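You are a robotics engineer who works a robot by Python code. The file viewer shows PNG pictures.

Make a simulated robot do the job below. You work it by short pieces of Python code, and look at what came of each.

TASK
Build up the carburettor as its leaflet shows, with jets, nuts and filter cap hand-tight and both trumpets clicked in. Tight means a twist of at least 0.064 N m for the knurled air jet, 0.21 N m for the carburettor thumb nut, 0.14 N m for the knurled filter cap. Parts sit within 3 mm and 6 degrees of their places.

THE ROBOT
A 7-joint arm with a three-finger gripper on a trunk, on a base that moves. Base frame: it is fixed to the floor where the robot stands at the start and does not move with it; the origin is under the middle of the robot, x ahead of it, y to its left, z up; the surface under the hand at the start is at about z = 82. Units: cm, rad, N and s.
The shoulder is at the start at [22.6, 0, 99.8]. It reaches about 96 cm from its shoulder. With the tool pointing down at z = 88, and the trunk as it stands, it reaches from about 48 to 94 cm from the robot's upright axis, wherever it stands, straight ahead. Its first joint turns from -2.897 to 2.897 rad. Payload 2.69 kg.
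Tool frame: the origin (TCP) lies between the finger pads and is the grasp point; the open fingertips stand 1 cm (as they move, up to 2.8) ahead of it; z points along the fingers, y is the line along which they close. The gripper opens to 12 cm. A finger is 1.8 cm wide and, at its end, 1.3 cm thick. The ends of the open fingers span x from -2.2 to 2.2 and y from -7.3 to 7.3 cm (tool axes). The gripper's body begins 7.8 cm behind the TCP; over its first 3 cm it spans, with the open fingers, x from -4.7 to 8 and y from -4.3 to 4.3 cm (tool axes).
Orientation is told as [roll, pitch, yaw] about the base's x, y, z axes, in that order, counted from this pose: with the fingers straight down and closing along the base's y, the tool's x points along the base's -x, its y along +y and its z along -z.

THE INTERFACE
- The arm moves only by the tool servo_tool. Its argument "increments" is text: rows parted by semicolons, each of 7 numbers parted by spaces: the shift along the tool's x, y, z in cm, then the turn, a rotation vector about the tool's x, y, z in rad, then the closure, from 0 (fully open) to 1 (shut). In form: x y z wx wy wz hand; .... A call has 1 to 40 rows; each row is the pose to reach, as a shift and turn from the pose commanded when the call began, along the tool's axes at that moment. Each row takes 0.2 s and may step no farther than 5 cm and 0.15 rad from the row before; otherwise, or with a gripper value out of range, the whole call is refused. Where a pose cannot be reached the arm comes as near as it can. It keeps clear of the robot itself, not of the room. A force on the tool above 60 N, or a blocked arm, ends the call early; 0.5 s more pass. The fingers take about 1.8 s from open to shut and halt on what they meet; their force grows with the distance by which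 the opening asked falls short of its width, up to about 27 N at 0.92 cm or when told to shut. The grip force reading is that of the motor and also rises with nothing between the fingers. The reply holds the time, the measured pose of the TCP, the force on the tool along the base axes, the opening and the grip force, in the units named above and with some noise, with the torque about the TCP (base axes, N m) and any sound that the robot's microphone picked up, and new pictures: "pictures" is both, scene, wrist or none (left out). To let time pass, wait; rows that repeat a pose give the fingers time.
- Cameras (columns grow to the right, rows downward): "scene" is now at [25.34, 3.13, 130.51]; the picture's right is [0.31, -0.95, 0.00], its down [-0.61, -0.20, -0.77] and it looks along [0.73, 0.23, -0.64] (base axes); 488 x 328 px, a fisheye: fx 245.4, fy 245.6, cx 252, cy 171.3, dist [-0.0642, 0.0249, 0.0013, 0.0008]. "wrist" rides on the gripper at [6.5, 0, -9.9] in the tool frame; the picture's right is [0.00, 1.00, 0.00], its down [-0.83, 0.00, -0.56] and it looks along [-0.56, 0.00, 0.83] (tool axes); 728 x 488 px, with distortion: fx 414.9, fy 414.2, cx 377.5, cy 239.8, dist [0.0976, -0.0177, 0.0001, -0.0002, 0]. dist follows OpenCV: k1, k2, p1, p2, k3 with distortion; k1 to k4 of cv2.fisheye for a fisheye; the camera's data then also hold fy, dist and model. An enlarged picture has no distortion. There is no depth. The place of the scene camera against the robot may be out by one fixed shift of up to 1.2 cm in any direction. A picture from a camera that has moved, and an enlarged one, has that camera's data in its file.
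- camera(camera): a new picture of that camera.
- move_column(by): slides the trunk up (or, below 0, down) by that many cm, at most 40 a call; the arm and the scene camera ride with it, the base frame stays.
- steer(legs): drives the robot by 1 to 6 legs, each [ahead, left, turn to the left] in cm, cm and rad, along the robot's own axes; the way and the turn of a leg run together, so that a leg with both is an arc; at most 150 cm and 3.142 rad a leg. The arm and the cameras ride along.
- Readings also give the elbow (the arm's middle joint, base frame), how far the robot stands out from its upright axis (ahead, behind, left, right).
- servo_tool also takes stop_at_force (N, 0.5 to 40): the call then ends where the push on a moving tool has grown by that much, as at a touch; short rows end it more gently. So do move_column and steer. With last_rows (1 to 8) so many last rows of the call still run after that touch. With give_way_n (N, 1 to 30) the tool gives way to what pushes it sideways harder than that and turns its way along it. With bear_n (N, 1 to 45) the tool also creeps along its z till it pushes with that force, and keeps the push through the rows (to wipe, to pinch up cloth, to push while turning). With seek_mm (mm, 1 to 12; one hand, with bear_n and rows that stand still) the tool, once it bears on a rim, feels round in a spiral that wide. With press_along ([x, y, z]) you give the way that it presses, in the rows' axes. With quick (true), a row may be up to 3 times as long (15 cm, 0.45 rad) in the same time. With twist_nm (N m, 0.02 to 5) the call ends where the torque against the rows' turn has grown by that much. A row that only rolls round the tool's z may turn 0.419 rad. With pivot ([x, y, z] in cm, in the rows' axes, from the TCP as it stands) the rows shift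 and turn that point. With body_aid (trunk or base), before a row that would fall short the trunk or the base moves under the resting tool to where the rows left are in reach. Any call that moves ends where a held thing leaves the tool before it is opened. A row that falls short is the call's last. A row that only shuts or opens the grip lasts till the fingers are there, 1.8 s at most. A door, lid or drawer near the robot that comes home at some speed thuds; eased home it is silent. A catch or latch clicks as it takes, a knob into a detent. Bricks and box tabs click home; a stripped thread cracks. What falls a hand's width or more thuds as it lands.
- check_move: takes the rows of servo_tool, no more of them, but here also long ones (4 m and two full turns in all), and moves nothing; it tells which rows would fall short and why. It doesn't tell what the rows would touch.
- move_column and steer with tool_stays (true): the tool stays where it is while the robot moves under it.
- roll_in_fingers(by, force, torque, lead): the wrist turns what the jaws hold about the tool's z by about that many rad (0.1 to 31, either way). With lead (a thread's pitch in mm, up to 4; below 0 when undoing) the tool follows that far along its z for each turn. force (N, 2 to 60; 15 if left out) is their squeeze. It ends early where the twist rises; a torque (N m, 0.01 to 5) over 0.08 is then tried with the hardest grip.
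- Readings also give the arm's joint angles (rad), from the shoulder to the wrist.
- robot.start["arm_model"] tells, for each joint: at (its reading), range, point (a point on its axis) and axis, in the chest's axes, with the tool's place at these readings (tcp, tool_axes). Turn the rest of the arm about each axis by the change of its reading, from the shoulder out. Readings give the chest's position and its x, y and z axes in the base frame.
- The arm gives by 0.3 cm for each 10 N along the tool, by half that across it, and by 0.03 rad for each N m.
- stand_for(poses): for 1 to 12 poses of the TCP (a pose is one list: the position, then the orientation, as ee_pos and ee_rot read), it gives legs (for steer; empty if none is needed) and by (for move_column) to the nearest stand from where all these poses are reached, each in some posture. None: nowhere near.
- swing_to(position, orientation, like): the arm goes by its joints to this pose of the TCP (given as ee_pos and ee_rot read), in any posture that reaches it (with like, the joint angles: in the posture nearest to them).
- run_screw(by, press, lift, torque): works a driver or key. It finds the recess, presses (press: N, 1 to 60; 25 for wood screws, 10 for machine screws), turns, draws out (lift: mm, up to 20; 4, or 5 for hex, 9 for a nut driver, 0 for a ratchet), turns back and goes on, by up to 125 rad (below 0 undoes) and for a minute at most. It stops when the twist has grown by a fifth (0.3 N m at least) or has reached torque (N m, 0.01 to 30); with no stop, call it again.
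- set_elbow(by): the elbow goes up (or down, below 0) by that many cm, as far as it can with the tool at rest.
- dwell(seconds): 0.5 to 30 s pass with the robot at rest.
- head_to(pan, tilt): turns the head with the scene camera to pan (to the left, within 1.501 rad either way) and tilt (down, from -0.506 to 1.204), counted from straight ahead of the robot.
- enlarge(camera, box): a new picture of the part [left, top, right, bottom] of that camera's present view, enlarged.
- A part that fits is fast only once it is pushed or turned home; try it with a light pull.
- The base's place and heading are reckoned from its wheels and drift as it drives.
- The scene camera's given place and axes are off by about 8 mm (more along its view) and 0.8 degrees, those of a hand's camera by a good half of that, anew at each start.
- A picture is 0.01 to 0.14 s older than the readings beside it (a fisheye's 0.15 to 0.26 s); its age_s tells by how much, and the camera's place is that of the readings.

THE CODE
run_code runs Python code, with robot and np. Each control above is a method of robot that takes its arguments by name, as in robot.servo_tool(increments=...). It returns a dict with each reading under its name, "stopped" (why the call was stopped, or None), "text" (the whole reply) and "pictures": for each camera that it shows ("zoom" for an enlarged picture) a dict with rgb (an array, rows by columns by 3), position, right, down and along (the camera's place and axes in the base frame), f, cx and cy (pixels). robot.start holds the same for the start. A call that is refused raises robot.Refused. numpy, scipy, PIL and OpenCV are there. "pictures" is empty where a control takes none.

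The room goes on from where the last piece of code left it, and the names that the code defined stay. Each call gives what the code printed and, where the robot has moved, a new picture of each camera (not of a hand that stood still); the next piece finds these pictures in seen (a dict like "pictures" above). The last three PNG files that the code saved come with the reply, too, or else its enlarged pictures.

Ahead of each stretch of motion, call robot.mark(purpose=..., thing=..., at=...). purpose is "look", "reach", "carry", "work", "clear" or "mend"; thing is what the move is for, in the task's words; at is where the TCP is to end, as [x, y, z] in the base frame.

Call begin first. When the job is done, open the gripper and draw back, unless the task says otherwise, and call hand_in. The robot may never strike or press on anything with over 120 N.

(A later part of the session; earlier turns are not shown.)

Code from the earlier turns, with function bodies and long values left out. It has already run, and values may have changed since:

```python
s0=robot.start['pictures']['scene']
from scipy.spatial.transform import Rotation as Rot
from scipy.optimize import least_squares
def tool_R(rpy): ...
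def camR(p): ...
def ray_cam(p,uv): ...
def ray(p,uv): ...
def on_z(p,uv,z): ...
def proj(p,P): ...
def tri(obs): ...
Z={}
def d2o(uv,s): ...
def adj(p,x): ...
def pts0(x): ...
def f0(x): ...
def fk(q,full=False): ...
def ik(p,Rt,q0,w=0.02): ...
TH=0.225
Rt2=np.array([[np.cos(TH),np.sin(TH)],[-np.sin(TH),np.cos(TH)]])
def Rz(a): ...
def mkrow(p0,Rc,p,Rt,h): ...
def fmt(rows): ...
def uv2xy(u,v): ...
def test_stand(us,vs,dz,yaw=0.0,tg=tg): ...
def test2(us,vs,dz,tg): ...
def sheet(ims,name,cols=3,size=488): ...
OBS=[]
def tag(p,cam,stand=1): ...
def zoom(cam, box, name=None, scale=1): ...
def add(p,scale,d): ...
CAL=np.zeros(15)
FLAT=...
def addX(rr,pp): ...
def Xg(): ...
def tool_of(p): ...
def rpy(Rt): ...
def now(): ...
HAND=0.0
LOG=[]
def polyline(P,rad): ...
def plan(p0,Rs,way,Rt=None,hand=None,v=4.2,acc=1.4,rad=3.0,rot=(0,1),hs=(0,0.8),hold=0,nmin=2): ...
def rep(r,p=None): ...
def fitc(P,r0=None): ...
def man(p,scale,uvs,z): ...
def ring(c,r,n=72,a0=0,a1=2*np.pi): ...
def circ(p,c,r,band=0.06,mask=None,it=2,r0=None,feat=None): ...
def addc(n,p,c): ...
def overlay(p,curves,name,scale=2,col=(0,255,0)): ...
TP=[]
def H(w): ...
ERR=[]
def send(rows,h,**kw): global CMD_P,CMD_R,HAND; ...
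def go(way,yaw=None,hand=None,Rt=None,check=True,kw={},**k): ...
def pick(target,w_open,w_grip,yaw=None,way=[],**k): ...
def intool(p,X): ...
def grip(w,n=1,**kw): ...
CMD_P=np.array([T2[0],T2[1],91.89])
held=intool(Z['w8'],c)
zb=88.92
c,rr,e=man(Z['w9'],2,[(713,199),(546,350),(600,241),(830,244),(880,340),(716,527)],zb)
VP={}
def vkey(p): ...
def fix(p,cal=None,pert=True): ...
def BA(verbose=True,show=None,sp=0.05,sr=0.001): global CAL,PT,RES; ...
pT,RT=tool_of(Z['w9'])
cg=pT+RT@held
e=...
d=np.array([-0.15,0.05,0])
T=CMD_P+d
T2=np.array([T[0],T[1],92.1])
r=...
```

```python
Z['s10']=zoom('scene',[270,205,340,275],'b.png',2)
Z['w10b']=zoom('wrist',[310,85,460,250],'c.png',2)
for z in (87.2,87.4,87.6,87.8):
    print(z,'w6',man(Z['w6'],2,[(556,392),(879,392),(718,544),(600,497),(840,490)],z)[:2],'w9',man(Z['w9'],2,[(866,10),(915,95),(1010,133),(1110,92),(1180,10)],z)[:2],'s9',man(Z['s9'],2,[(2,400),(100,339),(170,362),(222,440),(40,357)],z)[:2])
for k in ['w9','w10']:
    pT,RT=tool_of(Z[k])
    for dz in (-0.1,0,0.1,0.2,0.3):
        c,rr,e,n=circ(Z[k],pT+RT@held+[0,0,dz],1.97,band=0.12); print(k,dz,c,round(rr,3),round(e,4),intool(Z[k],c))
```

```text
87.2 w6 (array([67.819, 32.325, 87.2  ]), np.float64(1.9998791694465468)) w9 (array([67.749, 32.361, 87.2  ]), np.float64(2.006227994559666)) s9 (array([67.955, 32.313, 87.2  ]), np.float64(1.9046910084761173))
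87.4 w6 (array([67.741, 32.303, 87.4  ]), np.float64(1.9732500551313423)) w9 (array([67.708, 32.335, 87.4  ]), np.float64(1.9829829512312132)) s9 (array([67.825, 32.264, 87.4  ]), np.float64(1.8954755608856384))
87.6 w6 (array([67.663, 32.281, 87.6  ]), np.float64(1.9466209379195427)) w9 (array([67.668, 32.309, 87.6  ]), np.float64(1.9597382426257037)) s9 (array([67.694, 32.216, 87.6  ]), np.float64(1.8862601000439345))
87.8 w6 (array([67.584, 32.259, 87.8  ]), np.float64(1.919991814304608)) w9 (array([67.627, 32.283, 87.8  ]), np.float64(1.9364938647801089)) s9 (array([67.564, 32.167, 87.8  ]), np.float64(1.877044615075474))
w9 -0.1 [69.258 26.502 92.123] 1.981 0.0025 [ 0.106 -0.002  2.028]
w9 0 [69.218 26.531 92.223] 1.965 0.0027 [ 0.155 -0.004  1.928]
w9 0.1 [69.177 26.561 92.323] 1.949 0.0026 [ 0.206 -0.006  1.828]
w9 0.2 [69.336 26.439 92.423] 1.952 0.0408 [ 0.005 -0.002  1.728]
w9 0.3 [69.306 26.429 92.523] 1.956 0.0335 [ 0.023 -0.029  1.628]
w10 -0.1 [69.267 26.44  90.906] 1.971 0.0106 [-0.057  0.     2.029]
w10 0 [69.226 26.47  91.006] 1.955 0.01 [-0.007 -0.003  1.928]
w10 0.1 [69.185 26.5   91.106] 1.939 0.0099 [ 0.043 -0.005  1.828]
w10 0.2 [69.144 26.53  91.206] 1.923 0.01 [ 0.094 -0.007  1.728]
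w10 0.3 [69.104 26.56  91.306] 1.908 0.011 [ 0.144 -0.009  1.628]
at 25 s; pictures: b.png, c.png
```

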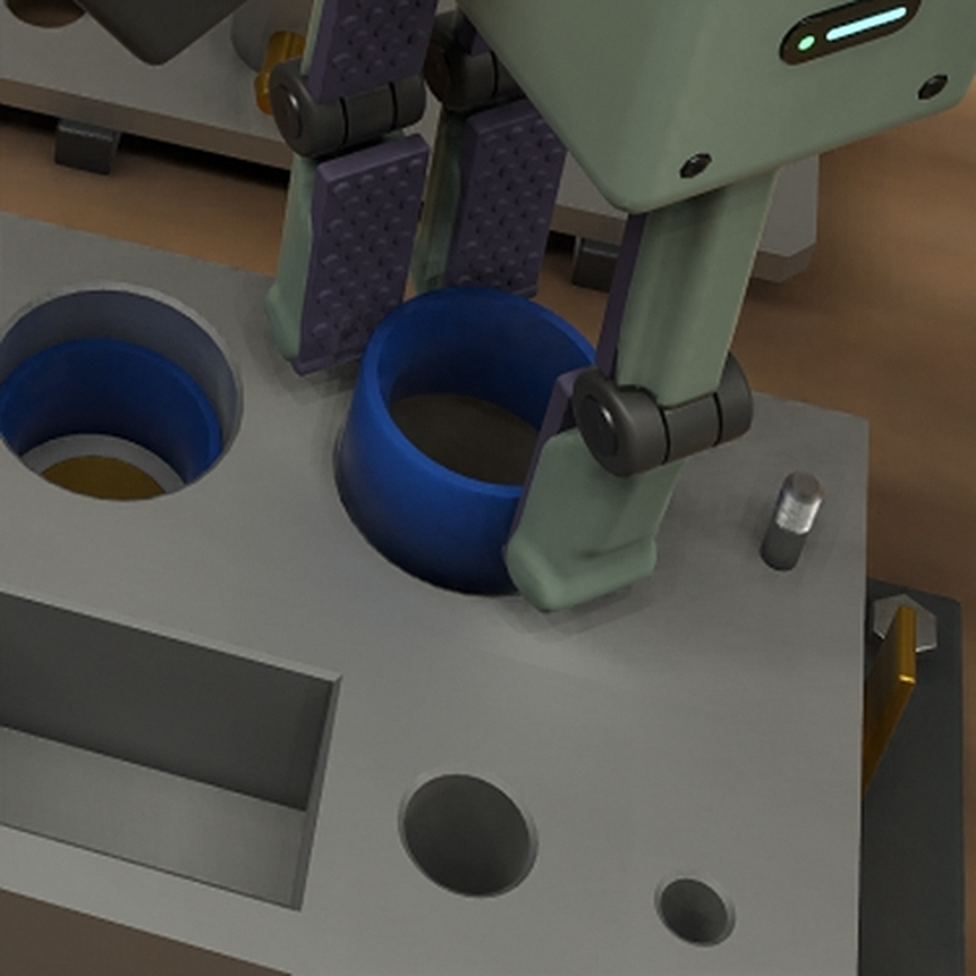

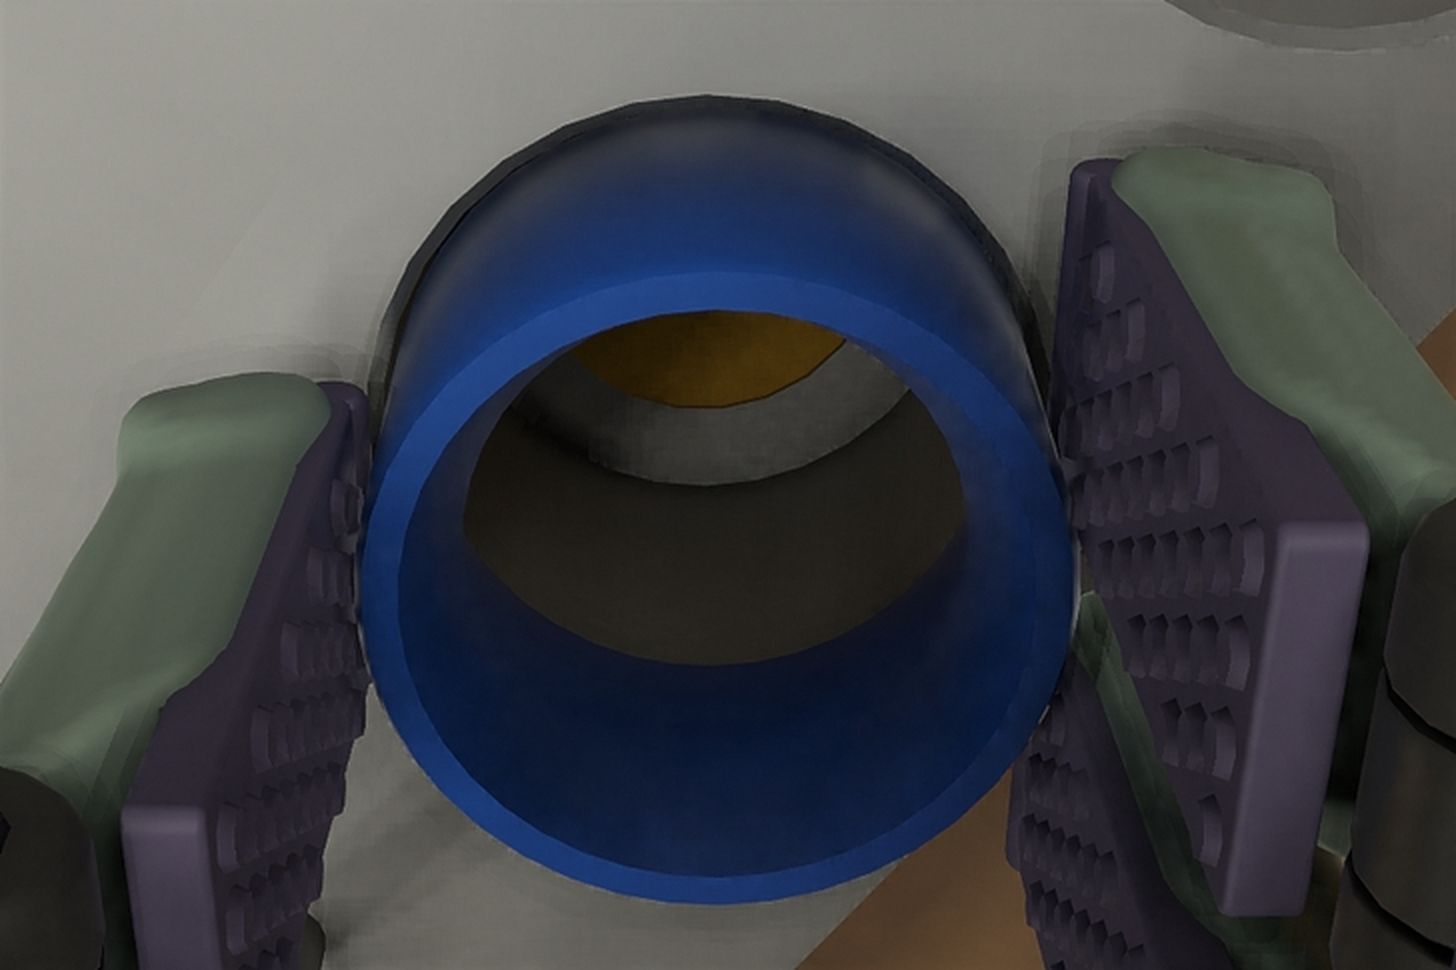

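```python
def raydist_circle(q,uv,c,ax,rad):
    d=ray(q,uv); o=q['position']; t=((c-o)@ax)/(d@ax); P=o+d*t[:,None]; return np.linalg.norm(P-c,axis=1)-rad
def fitbody(sets,c0,free_z=True):
    # sets: (pic, uv array, dz below top along axis, radius)
    def f(x):
        ax=np.array([x[3],x[4],1.]); ax/=np.linalg.norm(ax)
        return np.concatenate([raydist_circle(fix(p),uv,x[:3]-ax*dz,ax,rad) for p,uv,dz,rad in sets])
    s=least_squares(f,np.r_[c0,0,0]); return s.x,np.sqrt(np.mean(s.fun**2))
def ringsets(p,outer,inner,bot,s=2): return [(p,d2o(outer,s),0,1.965),(p,d2o(inner,s),0,1.755),(p,d2o(bot,s),2.4,1.755)]
S10=ringsets(Z['w10b'],[(361,590),(1076,590),(718,271),(720,905),(480,352),(960,358)],[(399,590),(718,310),(720,877)],[(464,520),(968,520),(712,665),(550,612),(880,612)])
S9=ringsets(Z['w9'],[(540,490),(910,490),(724,323),(724,658)],[(559,490),(891,490),(724,344),(724,643)],[(593,455),(853,455),(722,540),(640,513),(808,510)])
S8=ringsets(Z['w8'],[(224,170),(469,170),(346,56),(346,279)],[(237,170),(456,170),(346,72),(346,268)],[(259,150),(433,150),(345,202)],1)
S4=ringsets(Z['w4'],[(536,485),(903,485),(719,320),(719,653)],[(555,485),(884,485),(719,341),(719,638)],[(588,447),(849,447),(719,534)])
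for k,S in [('w4',S4),('w8',S8),('w9',S9),('w10b',S10)]:
    pT,RT=tool_of(Z[k]); x,e=fitbody(S,pT+RT@held); ax=np.array([x[3],x[4],1]); print(k,x,round(e,4),'bottom',x[:3]-2.4*ax,'tool top',intool(Z[k],x[:3]),'tool bot',intool(Z[k],x[:3]-2.4*ax))
print(on_z(fix(Z['w10']),d2o((507,99),2),88.83),PT['chRR'],on_z(fix(Z['w10']),d2o((620,837),2),88.83),PT['cRR'])
```

```text
w4 [67.664 32.273 92.647  0.024 -0.003] 0.023 bottom [67.607 32.279 90.247] tool top [ 0.073 -0.072  1.954] tool bot [ 0.122 -0.055  4.354]
w8 [96.541 54.756 84.48  -0.008 -0.013] 0.0088 bottom [96.56  54.788 82.08 ] tool top [0.07  0.009 1.878] tool bot [0.072 0.039 4.278]
w9 [69.22  26.545 92.248  0.011 -0.018] 0.0214 bottom [69.193 26.589 89.848] tool top [0.162 0.008 1.903] tool bot [0.208 0.02  4.303]
w10b [69.193 26.503 91.15   0.036 -0.039] 0.0122 bottom [69.107 26.597 88.75 ] tool top [0.039 0.003 1.785] tool bot [0.168 0.026 4.185]
[64.934 26.952 88.83 ] [64.828 27.024 88.832] [73.494 21.26  88.83 ] [73.404 21.343 88.843]
at 25 s; pictures: none, as the robot has not moved
```

```python
CMD_P=np.array([T2[0]+0.2,T2[1],93.0]); CMD_R=tool_R([0,0,TH-0.9])
def send(rows,h,**kw):
    global HAND,CMD_P,CMD_R,OFF
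    r=robot.servo_tool(increments=fmt(rows),**kw); HAND=h
    w=tag(robot.camera(camera='wrist')['pictures']['wrist'],'wrist'); addX(r,w); LOG.append((r,w)); rep(r)
    p,Rt=tool_of(w); rows=np.array(rows)
    if r['stopped']:
        # commanded pose: nearest point on the rows' line
        Q=np.r_[np.zeros((1,6)),rows[:,:6]]; t=np.linspace(0,len(rows),40*len(rows)+1); D=np.array([np.interp(t,np.arange(len(Q)),Q[:,j]) for j in range(6)]).T
        m=np.r_[CMD_R.T@(p-OFF-CMD_P),Rot.from_matrix(CMD_R.T@Rt).as_rotvec()]
        last=D[np.argmin((((D-m)*[1,1,1,10,10,10])**2).sum(1))]
    else: last=rows[-1,:6]
    CMD_P=CMD_P+CMD_R@last[:3]; CMD_R=CMD_R@Rot.from_rotvec(last[3:6]).as_matrix()
    if 'bear_n' in kw: CMD_P[2]=p[2]-OFF[2]
    e=np.r_[p-CMD_P,Rot.from_matrix(Rt@CMD_R.T).as_rotvec()]; ERR.append((e,np.array(r['joint angles']))); OFF=e[:3].copy()
    print('   meas-cmd',e[:3],e[3:].round(4).tolist(),'q',r['joint angles'])
    return r
OFF=now()[0]-CMD_P
d=np.array([0.05,-0.08,0]); T=CMD_P+d; T2=np.array([T[0],T[1],92.1])
robot.mark(purpose='carry', thing='blue venturi', at=(T2+OFF).tolist())
r=go([T-[0,0,0.1],T2],v=0.3,acc=0.3,rad=0.1,hold=0,kw=dict(stop_at_force=9))
if not r['stopped']:
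    robot.mark(purpose='clear', thing='blue venturi', at=now()[0].tolist())
    r=grip(5.1,2)
Z['w11']=zoom('wrist',[150,20,620,340],'a.png',2)
```

```text
TCP [69.194 26.567 92.089] rpy [-0.0, 0.0011, -0.6758] t 26.1 w 3.89 ff 13.2 F [0.0, 0.0, 0.1] T [0.0, -0.02, 0.01] q7 -1.049 chest [28.55, 15.75, 99.77] ["joints allow a turn about the tool's z of: [1.047, -2.094]"]
   meas-cmd [ 0.106  0.088 -0.011] [0.0007, 0.0009, -0.0008] q [1.192, 1.847, -1.182, 2.304, -1.103, 1.658, -1.049]
TCP [69.193 26.568 92.089] rpy [0.0001, 0.0012, -0.6758] t 27.1 w 5.00 ff 0.1 F [-0.5, 0.3, 0.8] T [0.0, 0.01, -0.01] q7 -1.049 chest [28.55, 15.74, 99.77] ['mean force: [0.02, -0.04, 0.2]', "joints allow a turn about the tool's z of: [1.047, -2.094]"]
   meas-cmd [ 0.105  0.089 -0.011] [0.0008, 0.0009, -0.0008] q [1.192, 1.847, -1.182, 2.304, -1.105, 1.658, -1.049]
at 27 s; pictures: scene, wrist, a.png
```

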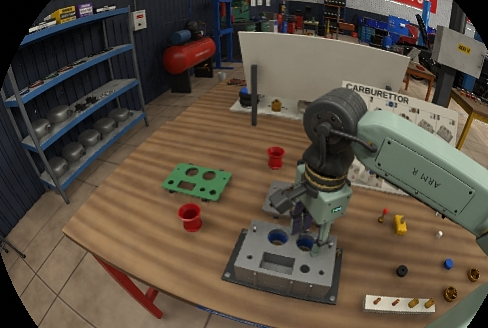

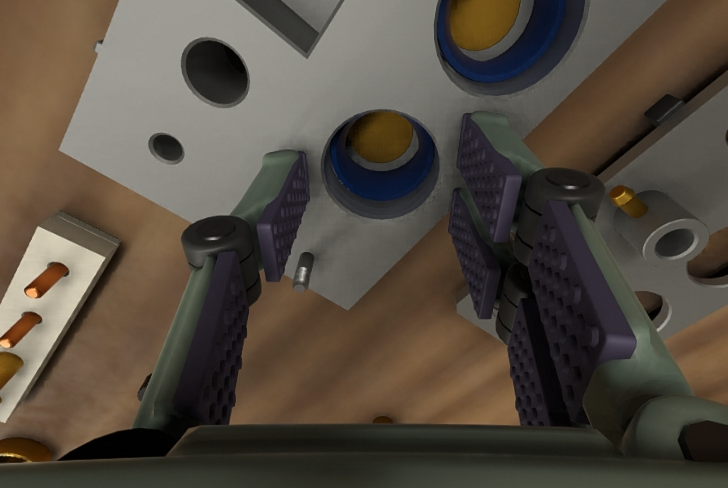

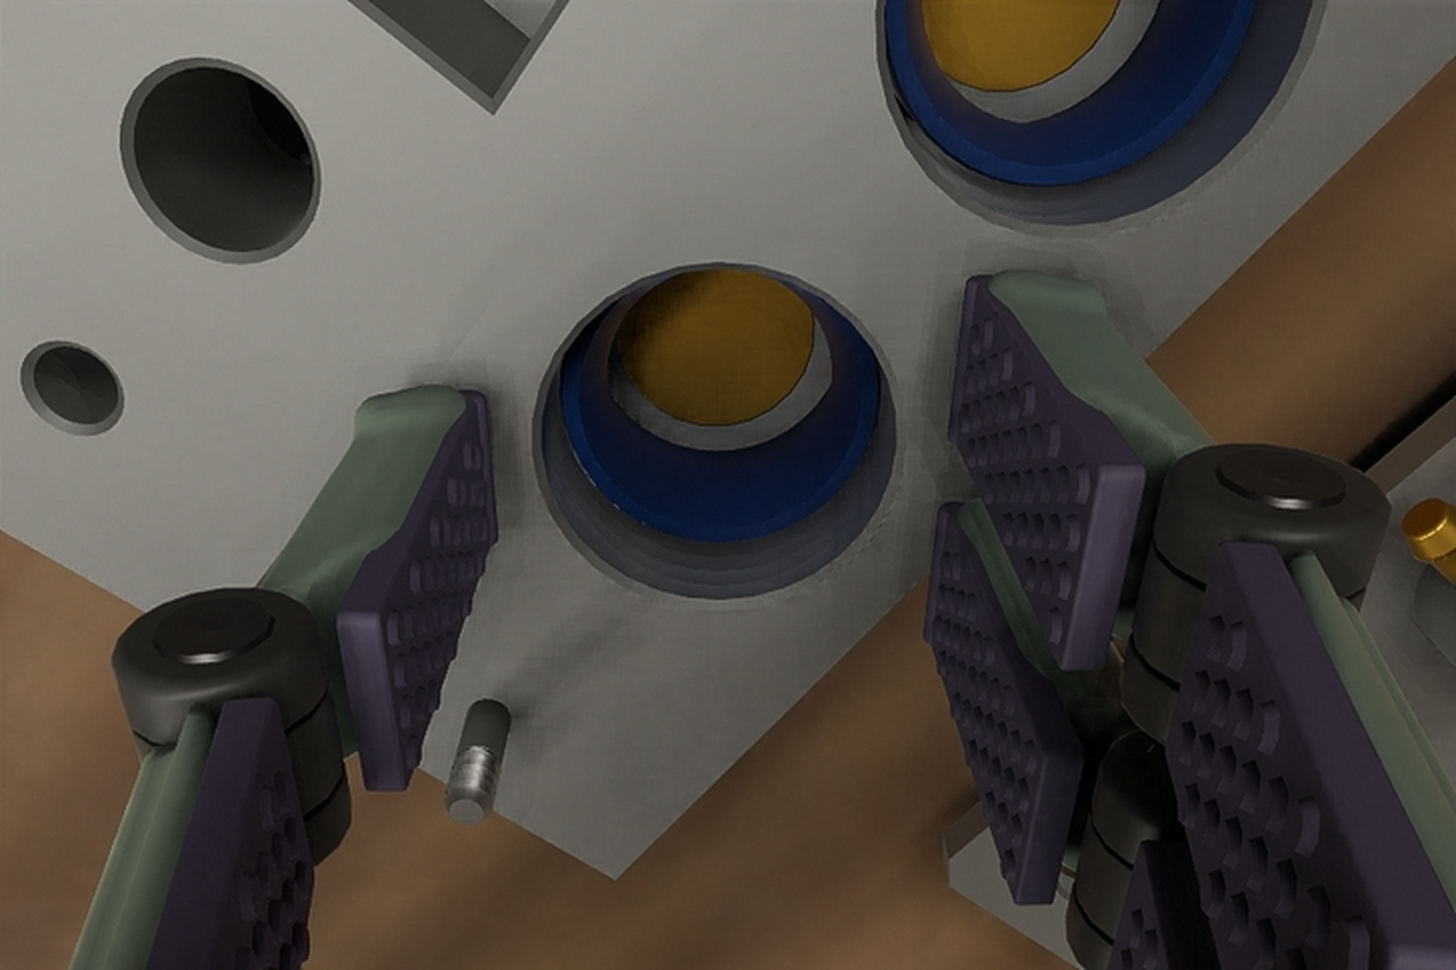

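```python
zb=88.84
add(Z['w11'],2,dict(cRR=(616,880),chRR=(494,115),studRtop=(466,811)))
for nm,rr in [('wellR',0.555),('pump',0.995)]:
    c,rr,e,n=circ(Z['w11'],PT[nm]+[0.09,-0.06,0],rr,band=0.05,it=3); print(nm,c,rr,e,n); addc(nm,Z['w11'],c)
c,rr,e=man(Z['w11'],2,[(533,440),(907,432),(718,262),(720,611),(590,305),(850,308)],zb); print(c,rr,e); addc('boreR',Z['w11'],c)
print('ring top R',[man(Z['w11'],2,[(562,392),(880,392),(722,543),(605,497),(842,490)],z)[:2] for z in (87.45,)])
w9raw=[w for r_,w in LOG if np.allclose(w['position'],Z['w9']['position'])][0]
add(Z['s_right'],2,dict(auxA=(838,659))); OBS.append(('auxA',w9raw,np.array([16.,459])))
BA(show=['auxA','boreR','boreL','wellR'])
sr=fix(Z['s_right']); za=82.95
c,rr,e=man(Z['s_right'],2,[(752,685),(889,712),(795,644),(845,737),(775,718),(870,678)],za); print('auxA ring',c,rr,e)
b=on_z(sr,d2o([(766,677),(879,715)],2),za-0.1); print('bar',np.arctan2(*(b[1]-b[0])[[1,0]])-TH)
print('auxB',on_z(fix(tag(s0,'scene',0)),(392,189.5),PT['auxA'][2]),on_z(fix(tag(s0,'scene',0)),(390,193),82.8))
```

```text
wellR [64.071 21.337 88.832] 0.5491689787537997 0.009135825238043793 89
pump [63.532 24.484 88.824] 0.9671611014344881 0.011375807688253858 86
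[69.124 26.592 88.84 ] 2.1580920087538074 0.009493827270272037
ring top R [(array([69.137, 26.623, 87.45 ]), np.float64(1.9689811263630363))]
CAL [-0.2127, 0.5822, -0.1318, 0.0008, 0.0049, -0.0045, -0.0954, 0.8067, 1.9165, 0.0095, 0.0019, 0.0061, -0.1444, -0.1564, 0.0038]
sd  [0.0321, 0.0355, 0.0642, 0.0014, 0.0011, 0.0012, 0.0658, 0.065, 0.0551, 0.0012, 0.0011, 0.0009, 0.0525, 0.055, 0.0006]
rms 0.7 toolpts [1.6 0.6 0.7 0.4 1.1 1.  0.4 0.5 0.7 0.5]
  worst boreL wrist 1 3.0 mm [ 0.05 -0.43]
  worst boreR wrist 1 2.9 mm [ 0.31 -0.24]
  worst cRR wrist 0 2.7 mm [-0.59  0.86]
  worst boreL wrist 1 2.7 mm [0.01 0.32]
  view [50.1, 8.6, 122.6] [ 0.075 -0.067  0.036] [-0.0006, 0.0007, 0.0004]
  view [49.0, 64.0, 102.3] [ 0.012 -0.031  0.001] [-0.0003, -0.0, 0.0]
  view [61.3, 30.8, 104.6] [-0.023 -0.035  0.045] [0.0004, -0.0014, -0.0003]
  view [61.5, 30.8, 101.8] [-0.012  0.014 -0.034] [0.0006, 0.0003, -0.0008]
  view [63.0, 32.5, 122.5] [ 0.034 -0.005 -0.013] [-0.0009, -0.0001, 0.0004]
  view [64.0, 30.6, 102.0] [-0.036 -0.004 -0.017] [0.0002, 0.0001, -0.0003]
  view [64.1, 30.5, 104.1] [-0.062  0.05  -0.01 ] [0.0001, 0.0003, 0.0008]
  view [91.8, 58.9, 101.5] [-0.015  0.036 -0.033] [0.0004, 0.0, -0.0003]
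auxA [ 73.415 -13.093  84.708] uv [ 68.644 -29.142] sd [0.091 0.105 0.123]
boreR [69.079 26.579 88.852] uv [73.268 10.497] sd [0.043 0.034 0.087]
boreL [67.735 32.229 88.859] uv [73.219 16.305] sd [0.042 0.033 0.087]
wellR [64.03  21.354 88.849] uv [67.18  6.53] sd [0.041 0.038 0.086]
auxA ring [ 73.634 -12.983  82.95 ] 2.0159606366729474 0.036126180366224614
bar -1.9804920766129992
auxB [ 81.504 -21.983  84.708] [ 82.052 -22.116  82.8  ]
at 27 s; pictures: none, as the robot has not moved
```

```python
def plan(p0,Rs,way,Rt=None,hand=None,v=4.2,acc=1.4,rad=3.0,rot=(0,1),hs=(0,0.8),hold=0,slow=0.0,sv=0.35,slow0=0.0,sv0=0.6):
    Q=polyline([p0]+list(way),rad); s=np.r_[0,np.cumsum(np.linalg.norm(np.diff(Q,axis=0),axis=1))]; Ls=max(s[-1],1e-6)
    rv=np.zeros(3) if Rt is None else Rot.from_matrix(Rs.T@Rt).as_rotvec()
    h=HAND if hand is None else hand
    sm=lambda x,a: (lambda y: y*y*(3-2*y)*0.5+y*0.5)(np.clip((x-a[0])/(a[1]-a[0]),0,1))
    g=np.linspace(0,Ls,2001); gm=(g[1:]+g[:-1])/2
    for _ in range(40):
        up=np.sqrt(2*acc*np.maximum(gm-slow0,0)+(sv0**2 if slow0 else 0)); dn=np.sqrt(2*acc*np.maximum(Ls-slow-gm,0)+(sv**2 if slow else 0))
        sp=np.minimum(np.minimum(up,dn),v); t=np.r_[0,np.cumsum(np.diff(g)/sp)]; n=max(int(np.ceil(t[-1]-0.2)),1)
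        f=np.interp(np.arange(1,n+1)*t[-1]/n,t,g)/Ls; fr=sm(f,rot)
        if np.max(np.diff(np.r_[0,fr]))*np.linalg.norm(rv)<=0.14: break
        v=min(v,sp.max())*0.92
    rows=[]
    for i in range(n):
        p=np.array([np.interp(f[i]*Ls,s,Q[:,j]) for j in range(3)])
        rows.append(np.r_[Rs.T@(p-p0),rv*fr[i],HAND+(h-HAND)*sm((i+1)/n,hs)])
    return rows+[rows[-1]]*hold,h
def travel(T,yaw,hand=None,zup=97.5,zin=None,slow=0.9,**k):
    # up, across, down; T is where the measured TCP should end
    T=np.array(T,float)-OFF0; zin=zup if zin is None else zin
    k.setdefault('rot',(0.08,0.88)); k.setdefault('hs',(0.25,0.75)); k.setdefault('rad',3)
    return go([[CMD_P[0],CMD_P[1],zup],[T[0],T[1],zin],T],yaw=yaw,hand=hand,slow=slow,**k)
OFF0=np.array([0.1,0.08,0.0])
T=[73.55,-13.0,90.3]
robot.mark(purpose='reach', thing='brass venturi', at=T)
r=travel(T,TH-1.0,H(3.2),zup=97,zin=95.5)
Z['a1']=zoom('wrist',[260,50,500,240],'a.png',2)
```

```text
TCP [ 73.518 -12.961  90.2  ] rpy [-0.001, 0.0056, -0.7725] t 30.9 w 3.15 ff 0.0 F [-1.3, -0.7, -0.3] T [0.01, 0.01, -0.02] q7 -2.149 chest [28.45, 15.65, 99.84] ["joints allow a turn about the tool's z of: [1.92, -0.873]"]
   meas-cmd [ 0.068  0.119 -0.1  ] [0.0032, 0.0047, 0.0025] q [1.899, 1.752, -1.349, 1.85, -1.328, 1.733, -2.149]
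at 31 s; pictures: scene, wrist, a.png
```

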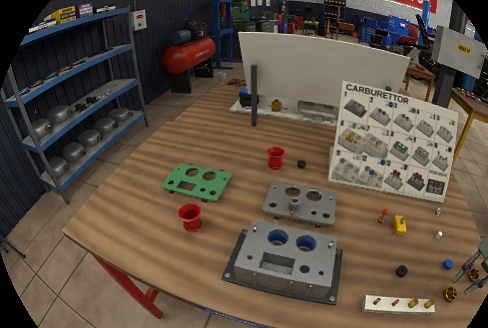

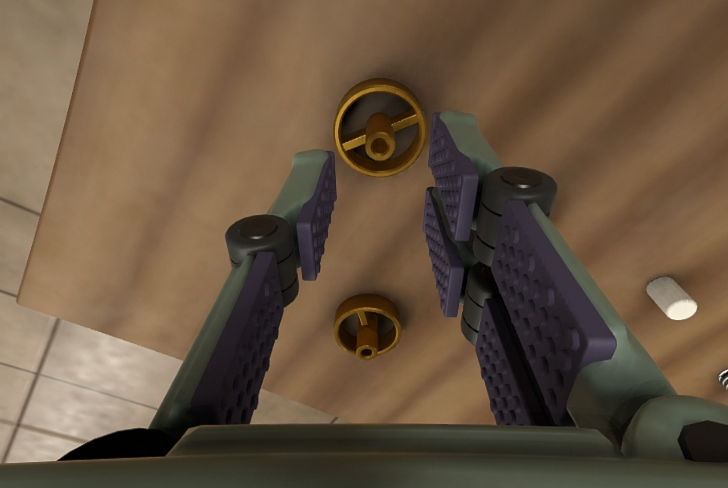

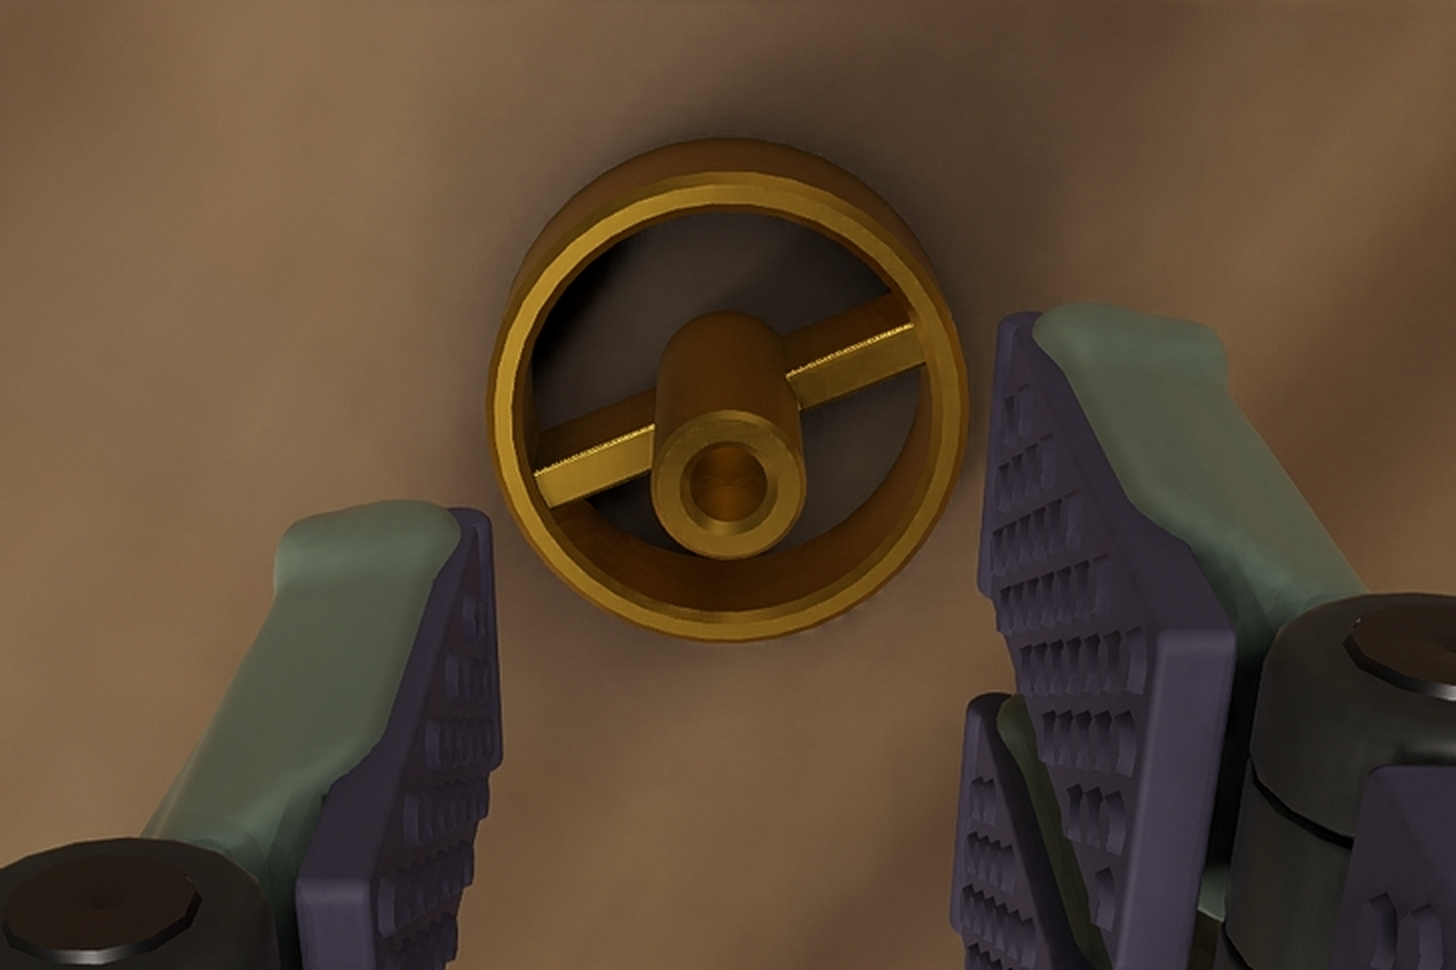

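```python
Z['a1b']=zoom('wrist',[310,280,430,370],'a.png',1.5)
Z['sa1']=zoom('scene',[365,195,460,275],'b.png',2)
Z['sa2']=zoom('scene',[358,255,470,325],'c.png',2)
for z in (83.0,83.15,83.3): print('ringtop',z,man(Z['a1'],2,[(488,405),(969,405),(728,641),(728,172)],z)[:2])
for z in (84.6,84.75,84.9): print('tubetop',z,man(Z['a1'],2,[(652,485),(805,485),(728,411),(728,559)],z)[:2])
print('ringbot',man(Z['a1'],2,[(728,138),(600,183),(857,183),(535,245),(922,245)],82.0))
b=on_z(fix(Z['a1']),d2o([(535,474),(914,324)],2),82.9); print('bar',np.arctan2(*(b[1]-b[0])[[1,0]])-TH)
```

```text
ringtop 83.0 (array([ 73.437, -12.977,  83.   ]), np.float64(2.0077713634182777))
ringtop 83.15 (array([ 73.399, -12.942,  83.15 ]), np.float64(1.9906602188618727))
ringtop 83.3 (array([ 73.361, -12.907,  83.3  ]), np.float64(1.9735490739407782))
tubetop 84.6 (array([ 73.406, -12.963,  84.6  ]), np.float64(0.5950092499891434))
tubetop 84.75 (array([ 73.364, -12.925,  84.75 ]), np.float64(0.5894312351299791))
tubetop 84.9 (array([ 73.322, -12.886,  84.9  ]), np.float64(0.5838532202410015))
ringbot (array([ 73.462, -12.997,  82.   ]), np.float64(2.0333989607796314), np.float64(0.009213874271865485))
bar 0.9676162333617618
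at 31 s; pictures: a.png, b.png, c.png
```

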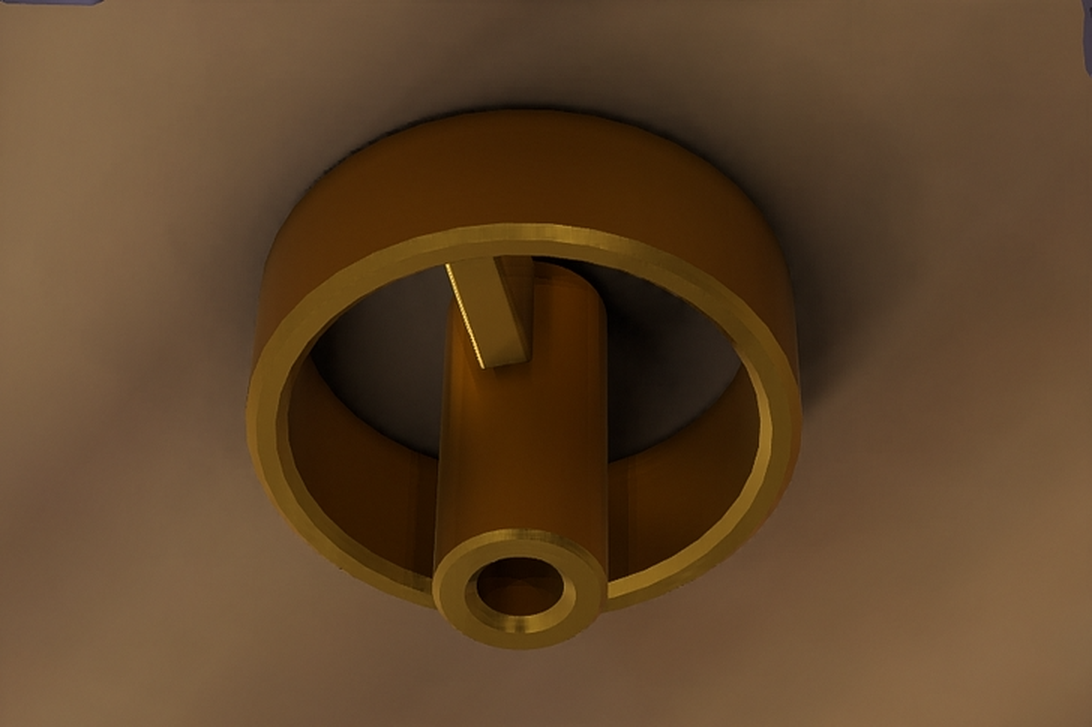

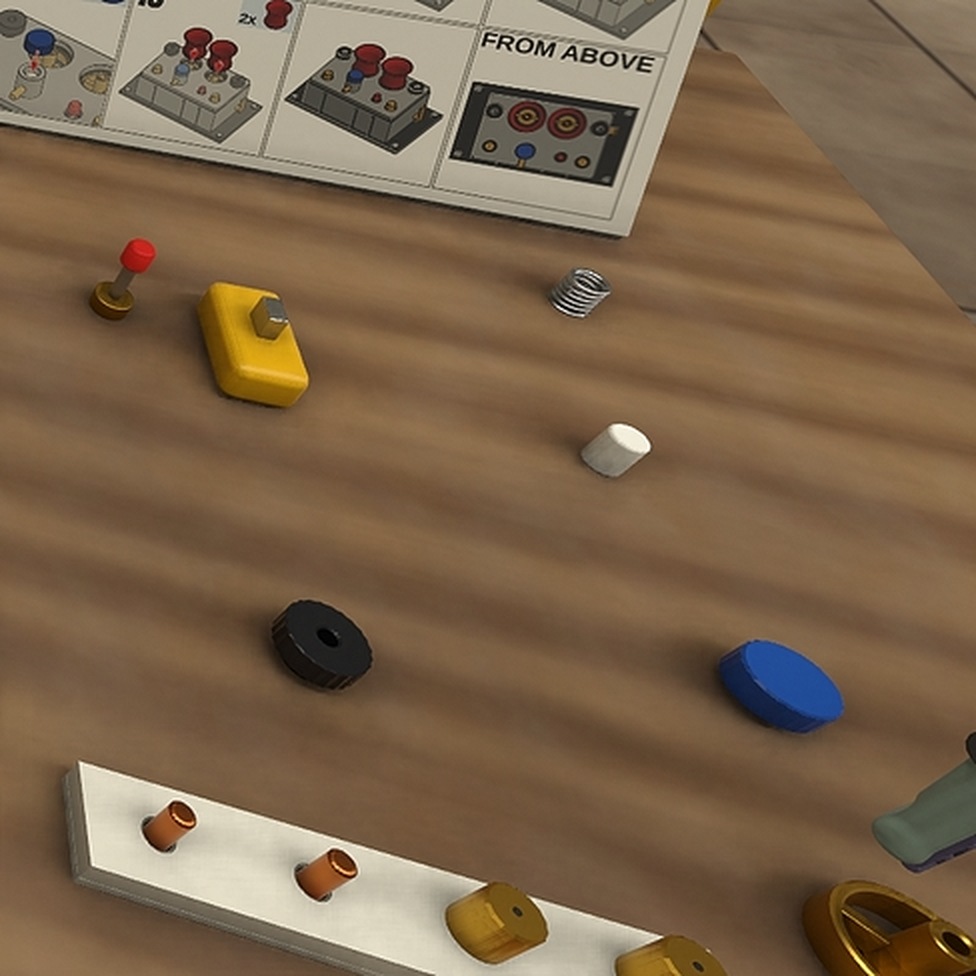

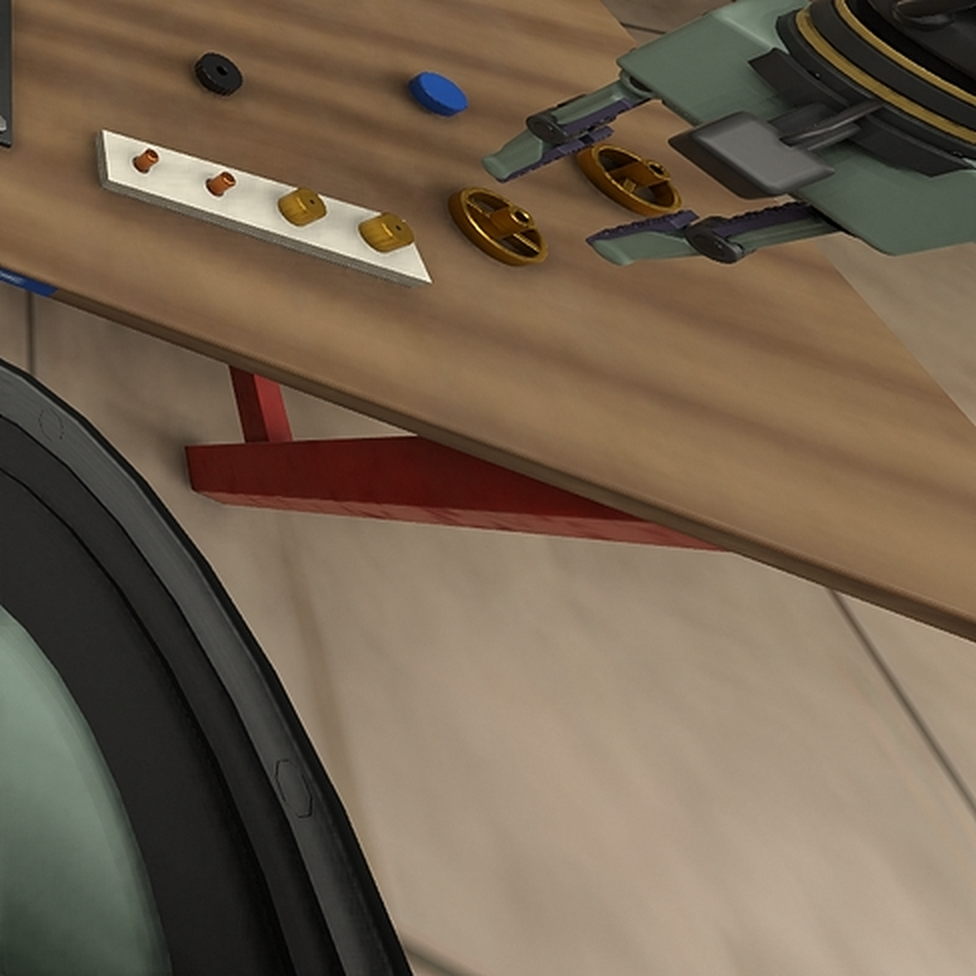

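```python
add(Z['sa1'],2,dict(plunger=(141,249),floattab=(276,309),filter=(629,439),nutA=(329,638),tube1=(182,812),tube2=(342,861),jet1=(517,912),rackRL=(79,762),rackFL=(92,867),spring=(586,284),auxA=(957,942)))
add(Z['a1'],2,dict(auxA=(728,486)))
add(Z['a1b'],1.5,dict(auxB=(521,592))); add(Z['sa2'],2,dict(auxB=(658,170)))
T=np.array([73.43,-12.98,86.25])
robot.mark(purpose='reach', thing='brass venturi', at=T.tolist())
def pick(target,w_open,w_grip,yaw=None,way=[],**k):
    Rt=None if yaw is None else tool_R([0,0,yaw])
    rows,h=plan(CMD_P,CMD_R,list(way)+[target],Rt,H(w_open),v=k.get('v',2.0),acc=k.get('acc',0.9),rot=(0,0.7),hs=(0,0.6),slow=0.5,sv=0.4)
    last=rows[-1].copy(); rows.append(last.copy()); last[6]=H(w_grip); rows+=[last]
    return send(rows,H(w_grip))
r=pick(T-[OFF[0],OFF[1],-0.05],2.4,0.45)
Z['a2']=zoom('wrist',[270,80,500,260],'a.png',2)
```

```text
TCP [ 73.224 -12.962  86.157] rpy [-0.0005, 0.0045, -0.7739] t 33.1 w 0.87 ff 12.2 F [-0.4, 0.8, -0.2] T [-0.01, 0.0, -0.01] q7 -2.14 chest [28.46, 15.65, 99.84] ['mean force: [-0.27, 0.14, 0.58]', "joints allow a turn about the tool's z of: [2.793, -0.873]"]
   meas-cmd [-0.138  0.136 -0.143] [0.0028, 0.0035, 0.0011] q [1.909, 1.702, -1.41, 1.888, -1.391, 1.682, -2.14]
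at 33 s; pictures: scene, wrist, a.png
```

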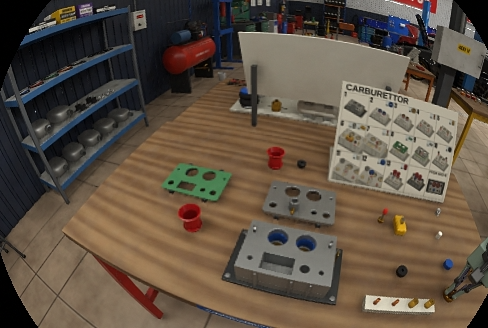

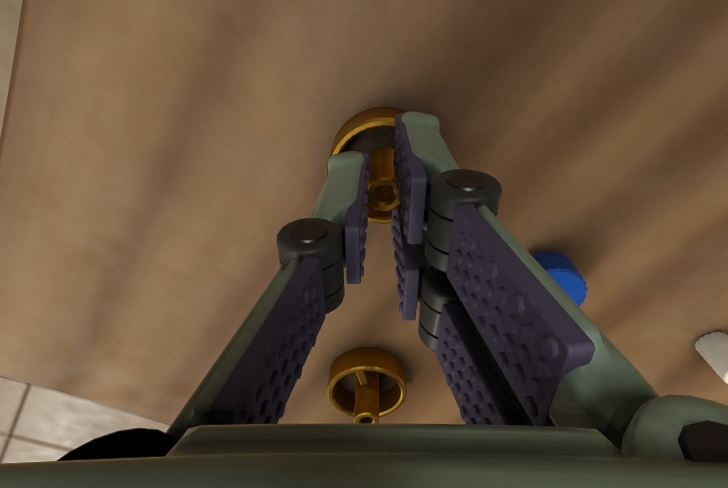

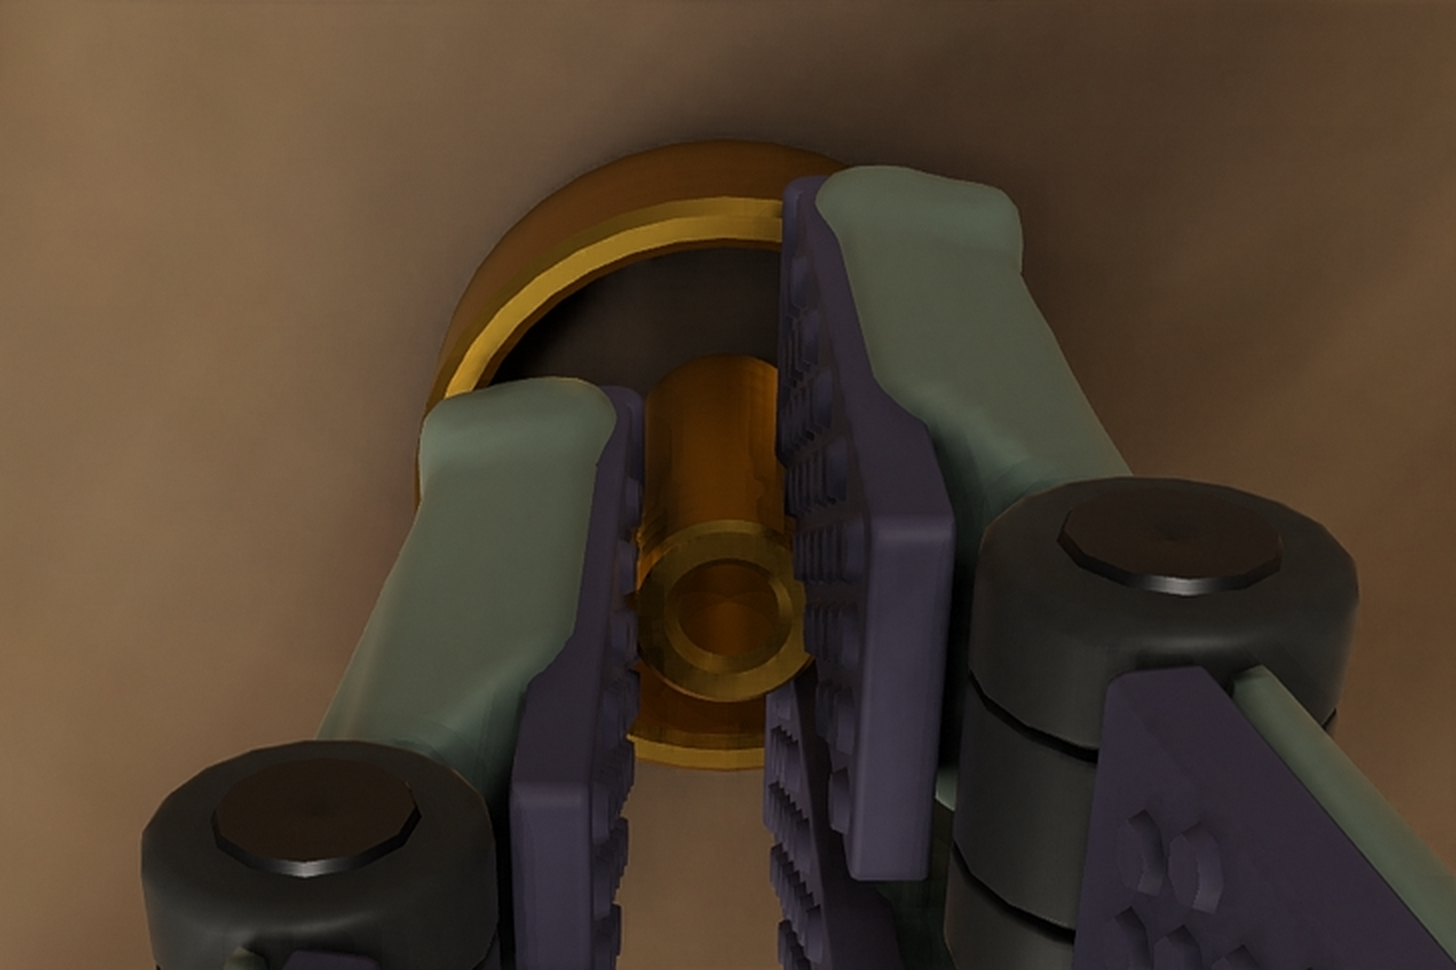

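```python
BA(show=['auxA','auxB','boreR','boreL','wellR','wellL','pump','tube1','tube2','jet1','jet2','plunger','floattab','filter','spring','nutA','chRR','chRL','chFL','chFR','rackFLb'])
for z in (82.95,83.05,83.15): print('ring',man(Z['a2'],2,[(725,198),(432,400),(540,257),(725,770),(640,757),(620,218)],z))
for z in (84.4,84.5,84.6): print('tube',man(Z['a2'],2,[(727,519),(727,701),(637,610),(660,552),(790,678)],z))
ZB=np.mean([PT[n][2] for n in FLAT[0]]); print(ZB)
ang=np.mean([np.arctan2(*(PT[a]-PT[b])[[1,0]]) for a,b in [('cFL','cFR'),('cRL','cRR'),('studLtop','studRtop'),('wellL','wellR')]])-np.pi/2; print(ang)
BC=np.mean([PT[n] for n in('cFL','cFR','cRL','cRR')],0); BC[2]=ZB; RB=Rz(ang)
for n in ['cFL','cFR','cRL','cRR','boreR','boreL','studRtop','studLtop','wellR','wellL','pump','chRR','chRL','chFL','chFR']: print(n,RB.T@(PT[n]-BC))
```

```text
CAL [-0.2147, 0.587, -0.1689, 0.0007, 0.0049, -0.0045, -0.1147, 0.8339, 1.947, 0.0103, 0.0019, 0.0057, -0.1351, -0.1195, 0.0037]
sd  [0.0308, 0.0341, 0.0633, 0.0013, 0.001, 0.0009, 0.0581, 0.0529, 0.049, 0.0009, 0.0009, 0.0008, 0.0404, 0.0479, 0.0005]
rms 0.73 toolpts [1.7 0.6 0.6 0.4 1.2 1.1 0.5 0.5 0.7 0.5]
  worst boreL wrist 1 3.1 mm [ 0.05 -0.43]
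  worst boreR wrist 1 2.9 mm [ 0.31 -0.26]
  worst cFR scene 1 2.8 mm [0.25 0.72]
  worst boreL wrist 1 2.7 mm [0.01 0.32]
  view [50.1, 8.6, 122.6] [ 0.09  -0.075  0.018] [-0.0002, 0.0011, 0.0007]
  view [49.0, 64.0, 102.3] [ 0.02  -0.044 -0.   ] [-0.0004, -0.0001, 0.0]
  view [61.3, 30.8, 104.6] [-0.029 -0.019  0.05 ] [0.0006, -0.0015, -0.0002]
  view [61.5, 30.8, 101.8] [-0.017  0.031 -0.026] [0.0007, 0.0002, -0.0008]
  view [63.0, 32.5, 122.5] [ 0.025  0.001 -0.024] [-0.0007, -0.0001, 0.0005]
  view [64.0, 30.6, 102.0] [-0.046  0.003 -0.008] [0.0002, 0.0002, -0.0003]
  view [64.1, 30.5, 104.1] [-0.069  0.067  0.001] [-0.0004, 0.0004, 0.0005]
  view [68.8, -8.4, 100.2] [ 0.01  -0.039  0.006] [-0.0002, -0.0001, -0.0003]
  view [91.8, 58.9, 101.5] [-0.022  0.041 -0.035] [0.0005, 0.0001, -0.0003]
auxA [ 73.348 -12.948  84.833] uv [ 68.61  -28.986] sd [0.061 0.066 0.11 ]
auxB [ 81.078 -21.24   85.362] uv [ 74.295 -38.794] sd [0.368 0.384 0.448]
boreR [69.048 26.6   88.915] uv [73.242 10.524] sd [0.04  0.032 0.079]
boreL [67.707 32.241 88.923] uv [73.193 16.323] sd [0.04  0.033 0.079]
wellR [64.005 21.382 88.914] uv [67.163  6.563] sd [0.037 0.034 0.078]
wellL [60.837 34.608 88.918] uv [67.025 20.163] sd [0.037 0.038 0.079]
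pump [63.457 24.538 88.908] uv [67.332  9.762] sd [0.036 0.033 0.078]
tube1 [64.805  7.791 85.638] uv [64.91  -6.864] sd [0.046 0.045 0.091]
tube2 [65.843  3.417 85.64 ] uv [ 64.946 -11.36 ] sd [0.049 0.049 0.092]
jet1 [66.885 -0.974 85.896] uv [ 64.982 -15.872] sd [0.052 0.054 0.097]
jet2 [67.951 -5.35  85.896] uv [ 65.044 -20.375] sd [0.064 0.061 0.099]
plunger [89.201 11.253 86.445] uv [89.463 -8.932] sd [0.183 0.052 0.175]
floattab [88.868  5.616 85.968] uv [ 87.881 -14.352] sd [0.171 0.062 0.171]
filter [90.681 -8.031 84.173] uv [ 86.603 -28.06 ] sd [0.178 0.103 0.179]
spring [100.911  -8.237  83.59 ] uv [ 96.53  -30.543] sd [0.268 0.124 0.222]
nutA [74.775  2.967 84.038] uv [ 73.552 -13.79 ] sd [0.077 0.055 0.117]
chRR [64.818 27.04  88.908] uv [69.217 11.897] sd [0.036 0.032 0.078]
chRL [63.377 33.051 88.913] uv [69.153 18.079] sd [0.035 0.034 0.079]
chFL [59.724 32.162 88.914] uv [65.394 18.027] sd [0.037 0.037 0.079]
chFR [61.167 26.163 88.917] uv [65.463 11.857] sd [0.037 0.034 0.079]
rackFLb [62.823  9.592 82.046] uv [63.379 -4.666] sd [0.045 0.047 0.099]
ring (array([ 73.303, -12.947,  82.95 ]), np.float64(2.017148927037456), np.float64(0.006068273159391957))
ring (array([ 73.269, -12.917,  83.05 ]), np.float64(2.0023481872961892), np.float64(0.006024542962425827))
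ring (array([ 73.235, -12.887,  83.15 ]), np.float64(1.9875475851926783), np.float64(0.005980809120530894))
tube (array([ 73.338, -12.944,  84.4  ]), np.float64(0.5919976244831686), np.float64(0.00509926212347156))
tube (array([ 73.299, -12.911,  84.5  ]), np.float64(0.5871669994604353), np.float64(0.005080638423055173))
tube (array([ 73.26 , -12.877,  84.6  ]), np.float64(0.5823362452106378), np.float64(0.005061985019408133))
88.91729817655612
0.23434477766598705
cFL [-5.827  8.981 -0.002]
cFR [-5.85  -8.98   0.026]
cRL [ 5.835  8.993 -0.005]
cRR [ 5.843 -8.994  0.005]
boreR [ 2.845 -2.904 -0.002]
boreL [2.85  2.895 0.005]
studRtop [ 2.833 -7.701  1.916]
studLtop [2.831 7.696 1.905]
wellR [-3.272 -6.808 -0.003]
wellL [-3.282  6.792  0.001]
pump [-3.073 -3.611 -0.01 ]
chRR [-1.168 -1.494 -0.009]
chRL [-1.174  4.688 -0.004]
chFL [-4.933  4.672 -0.004]
chFR [-4.922 -1.499 -0.   ]
at 33 s; pictures: none, as the robot has not moved
```

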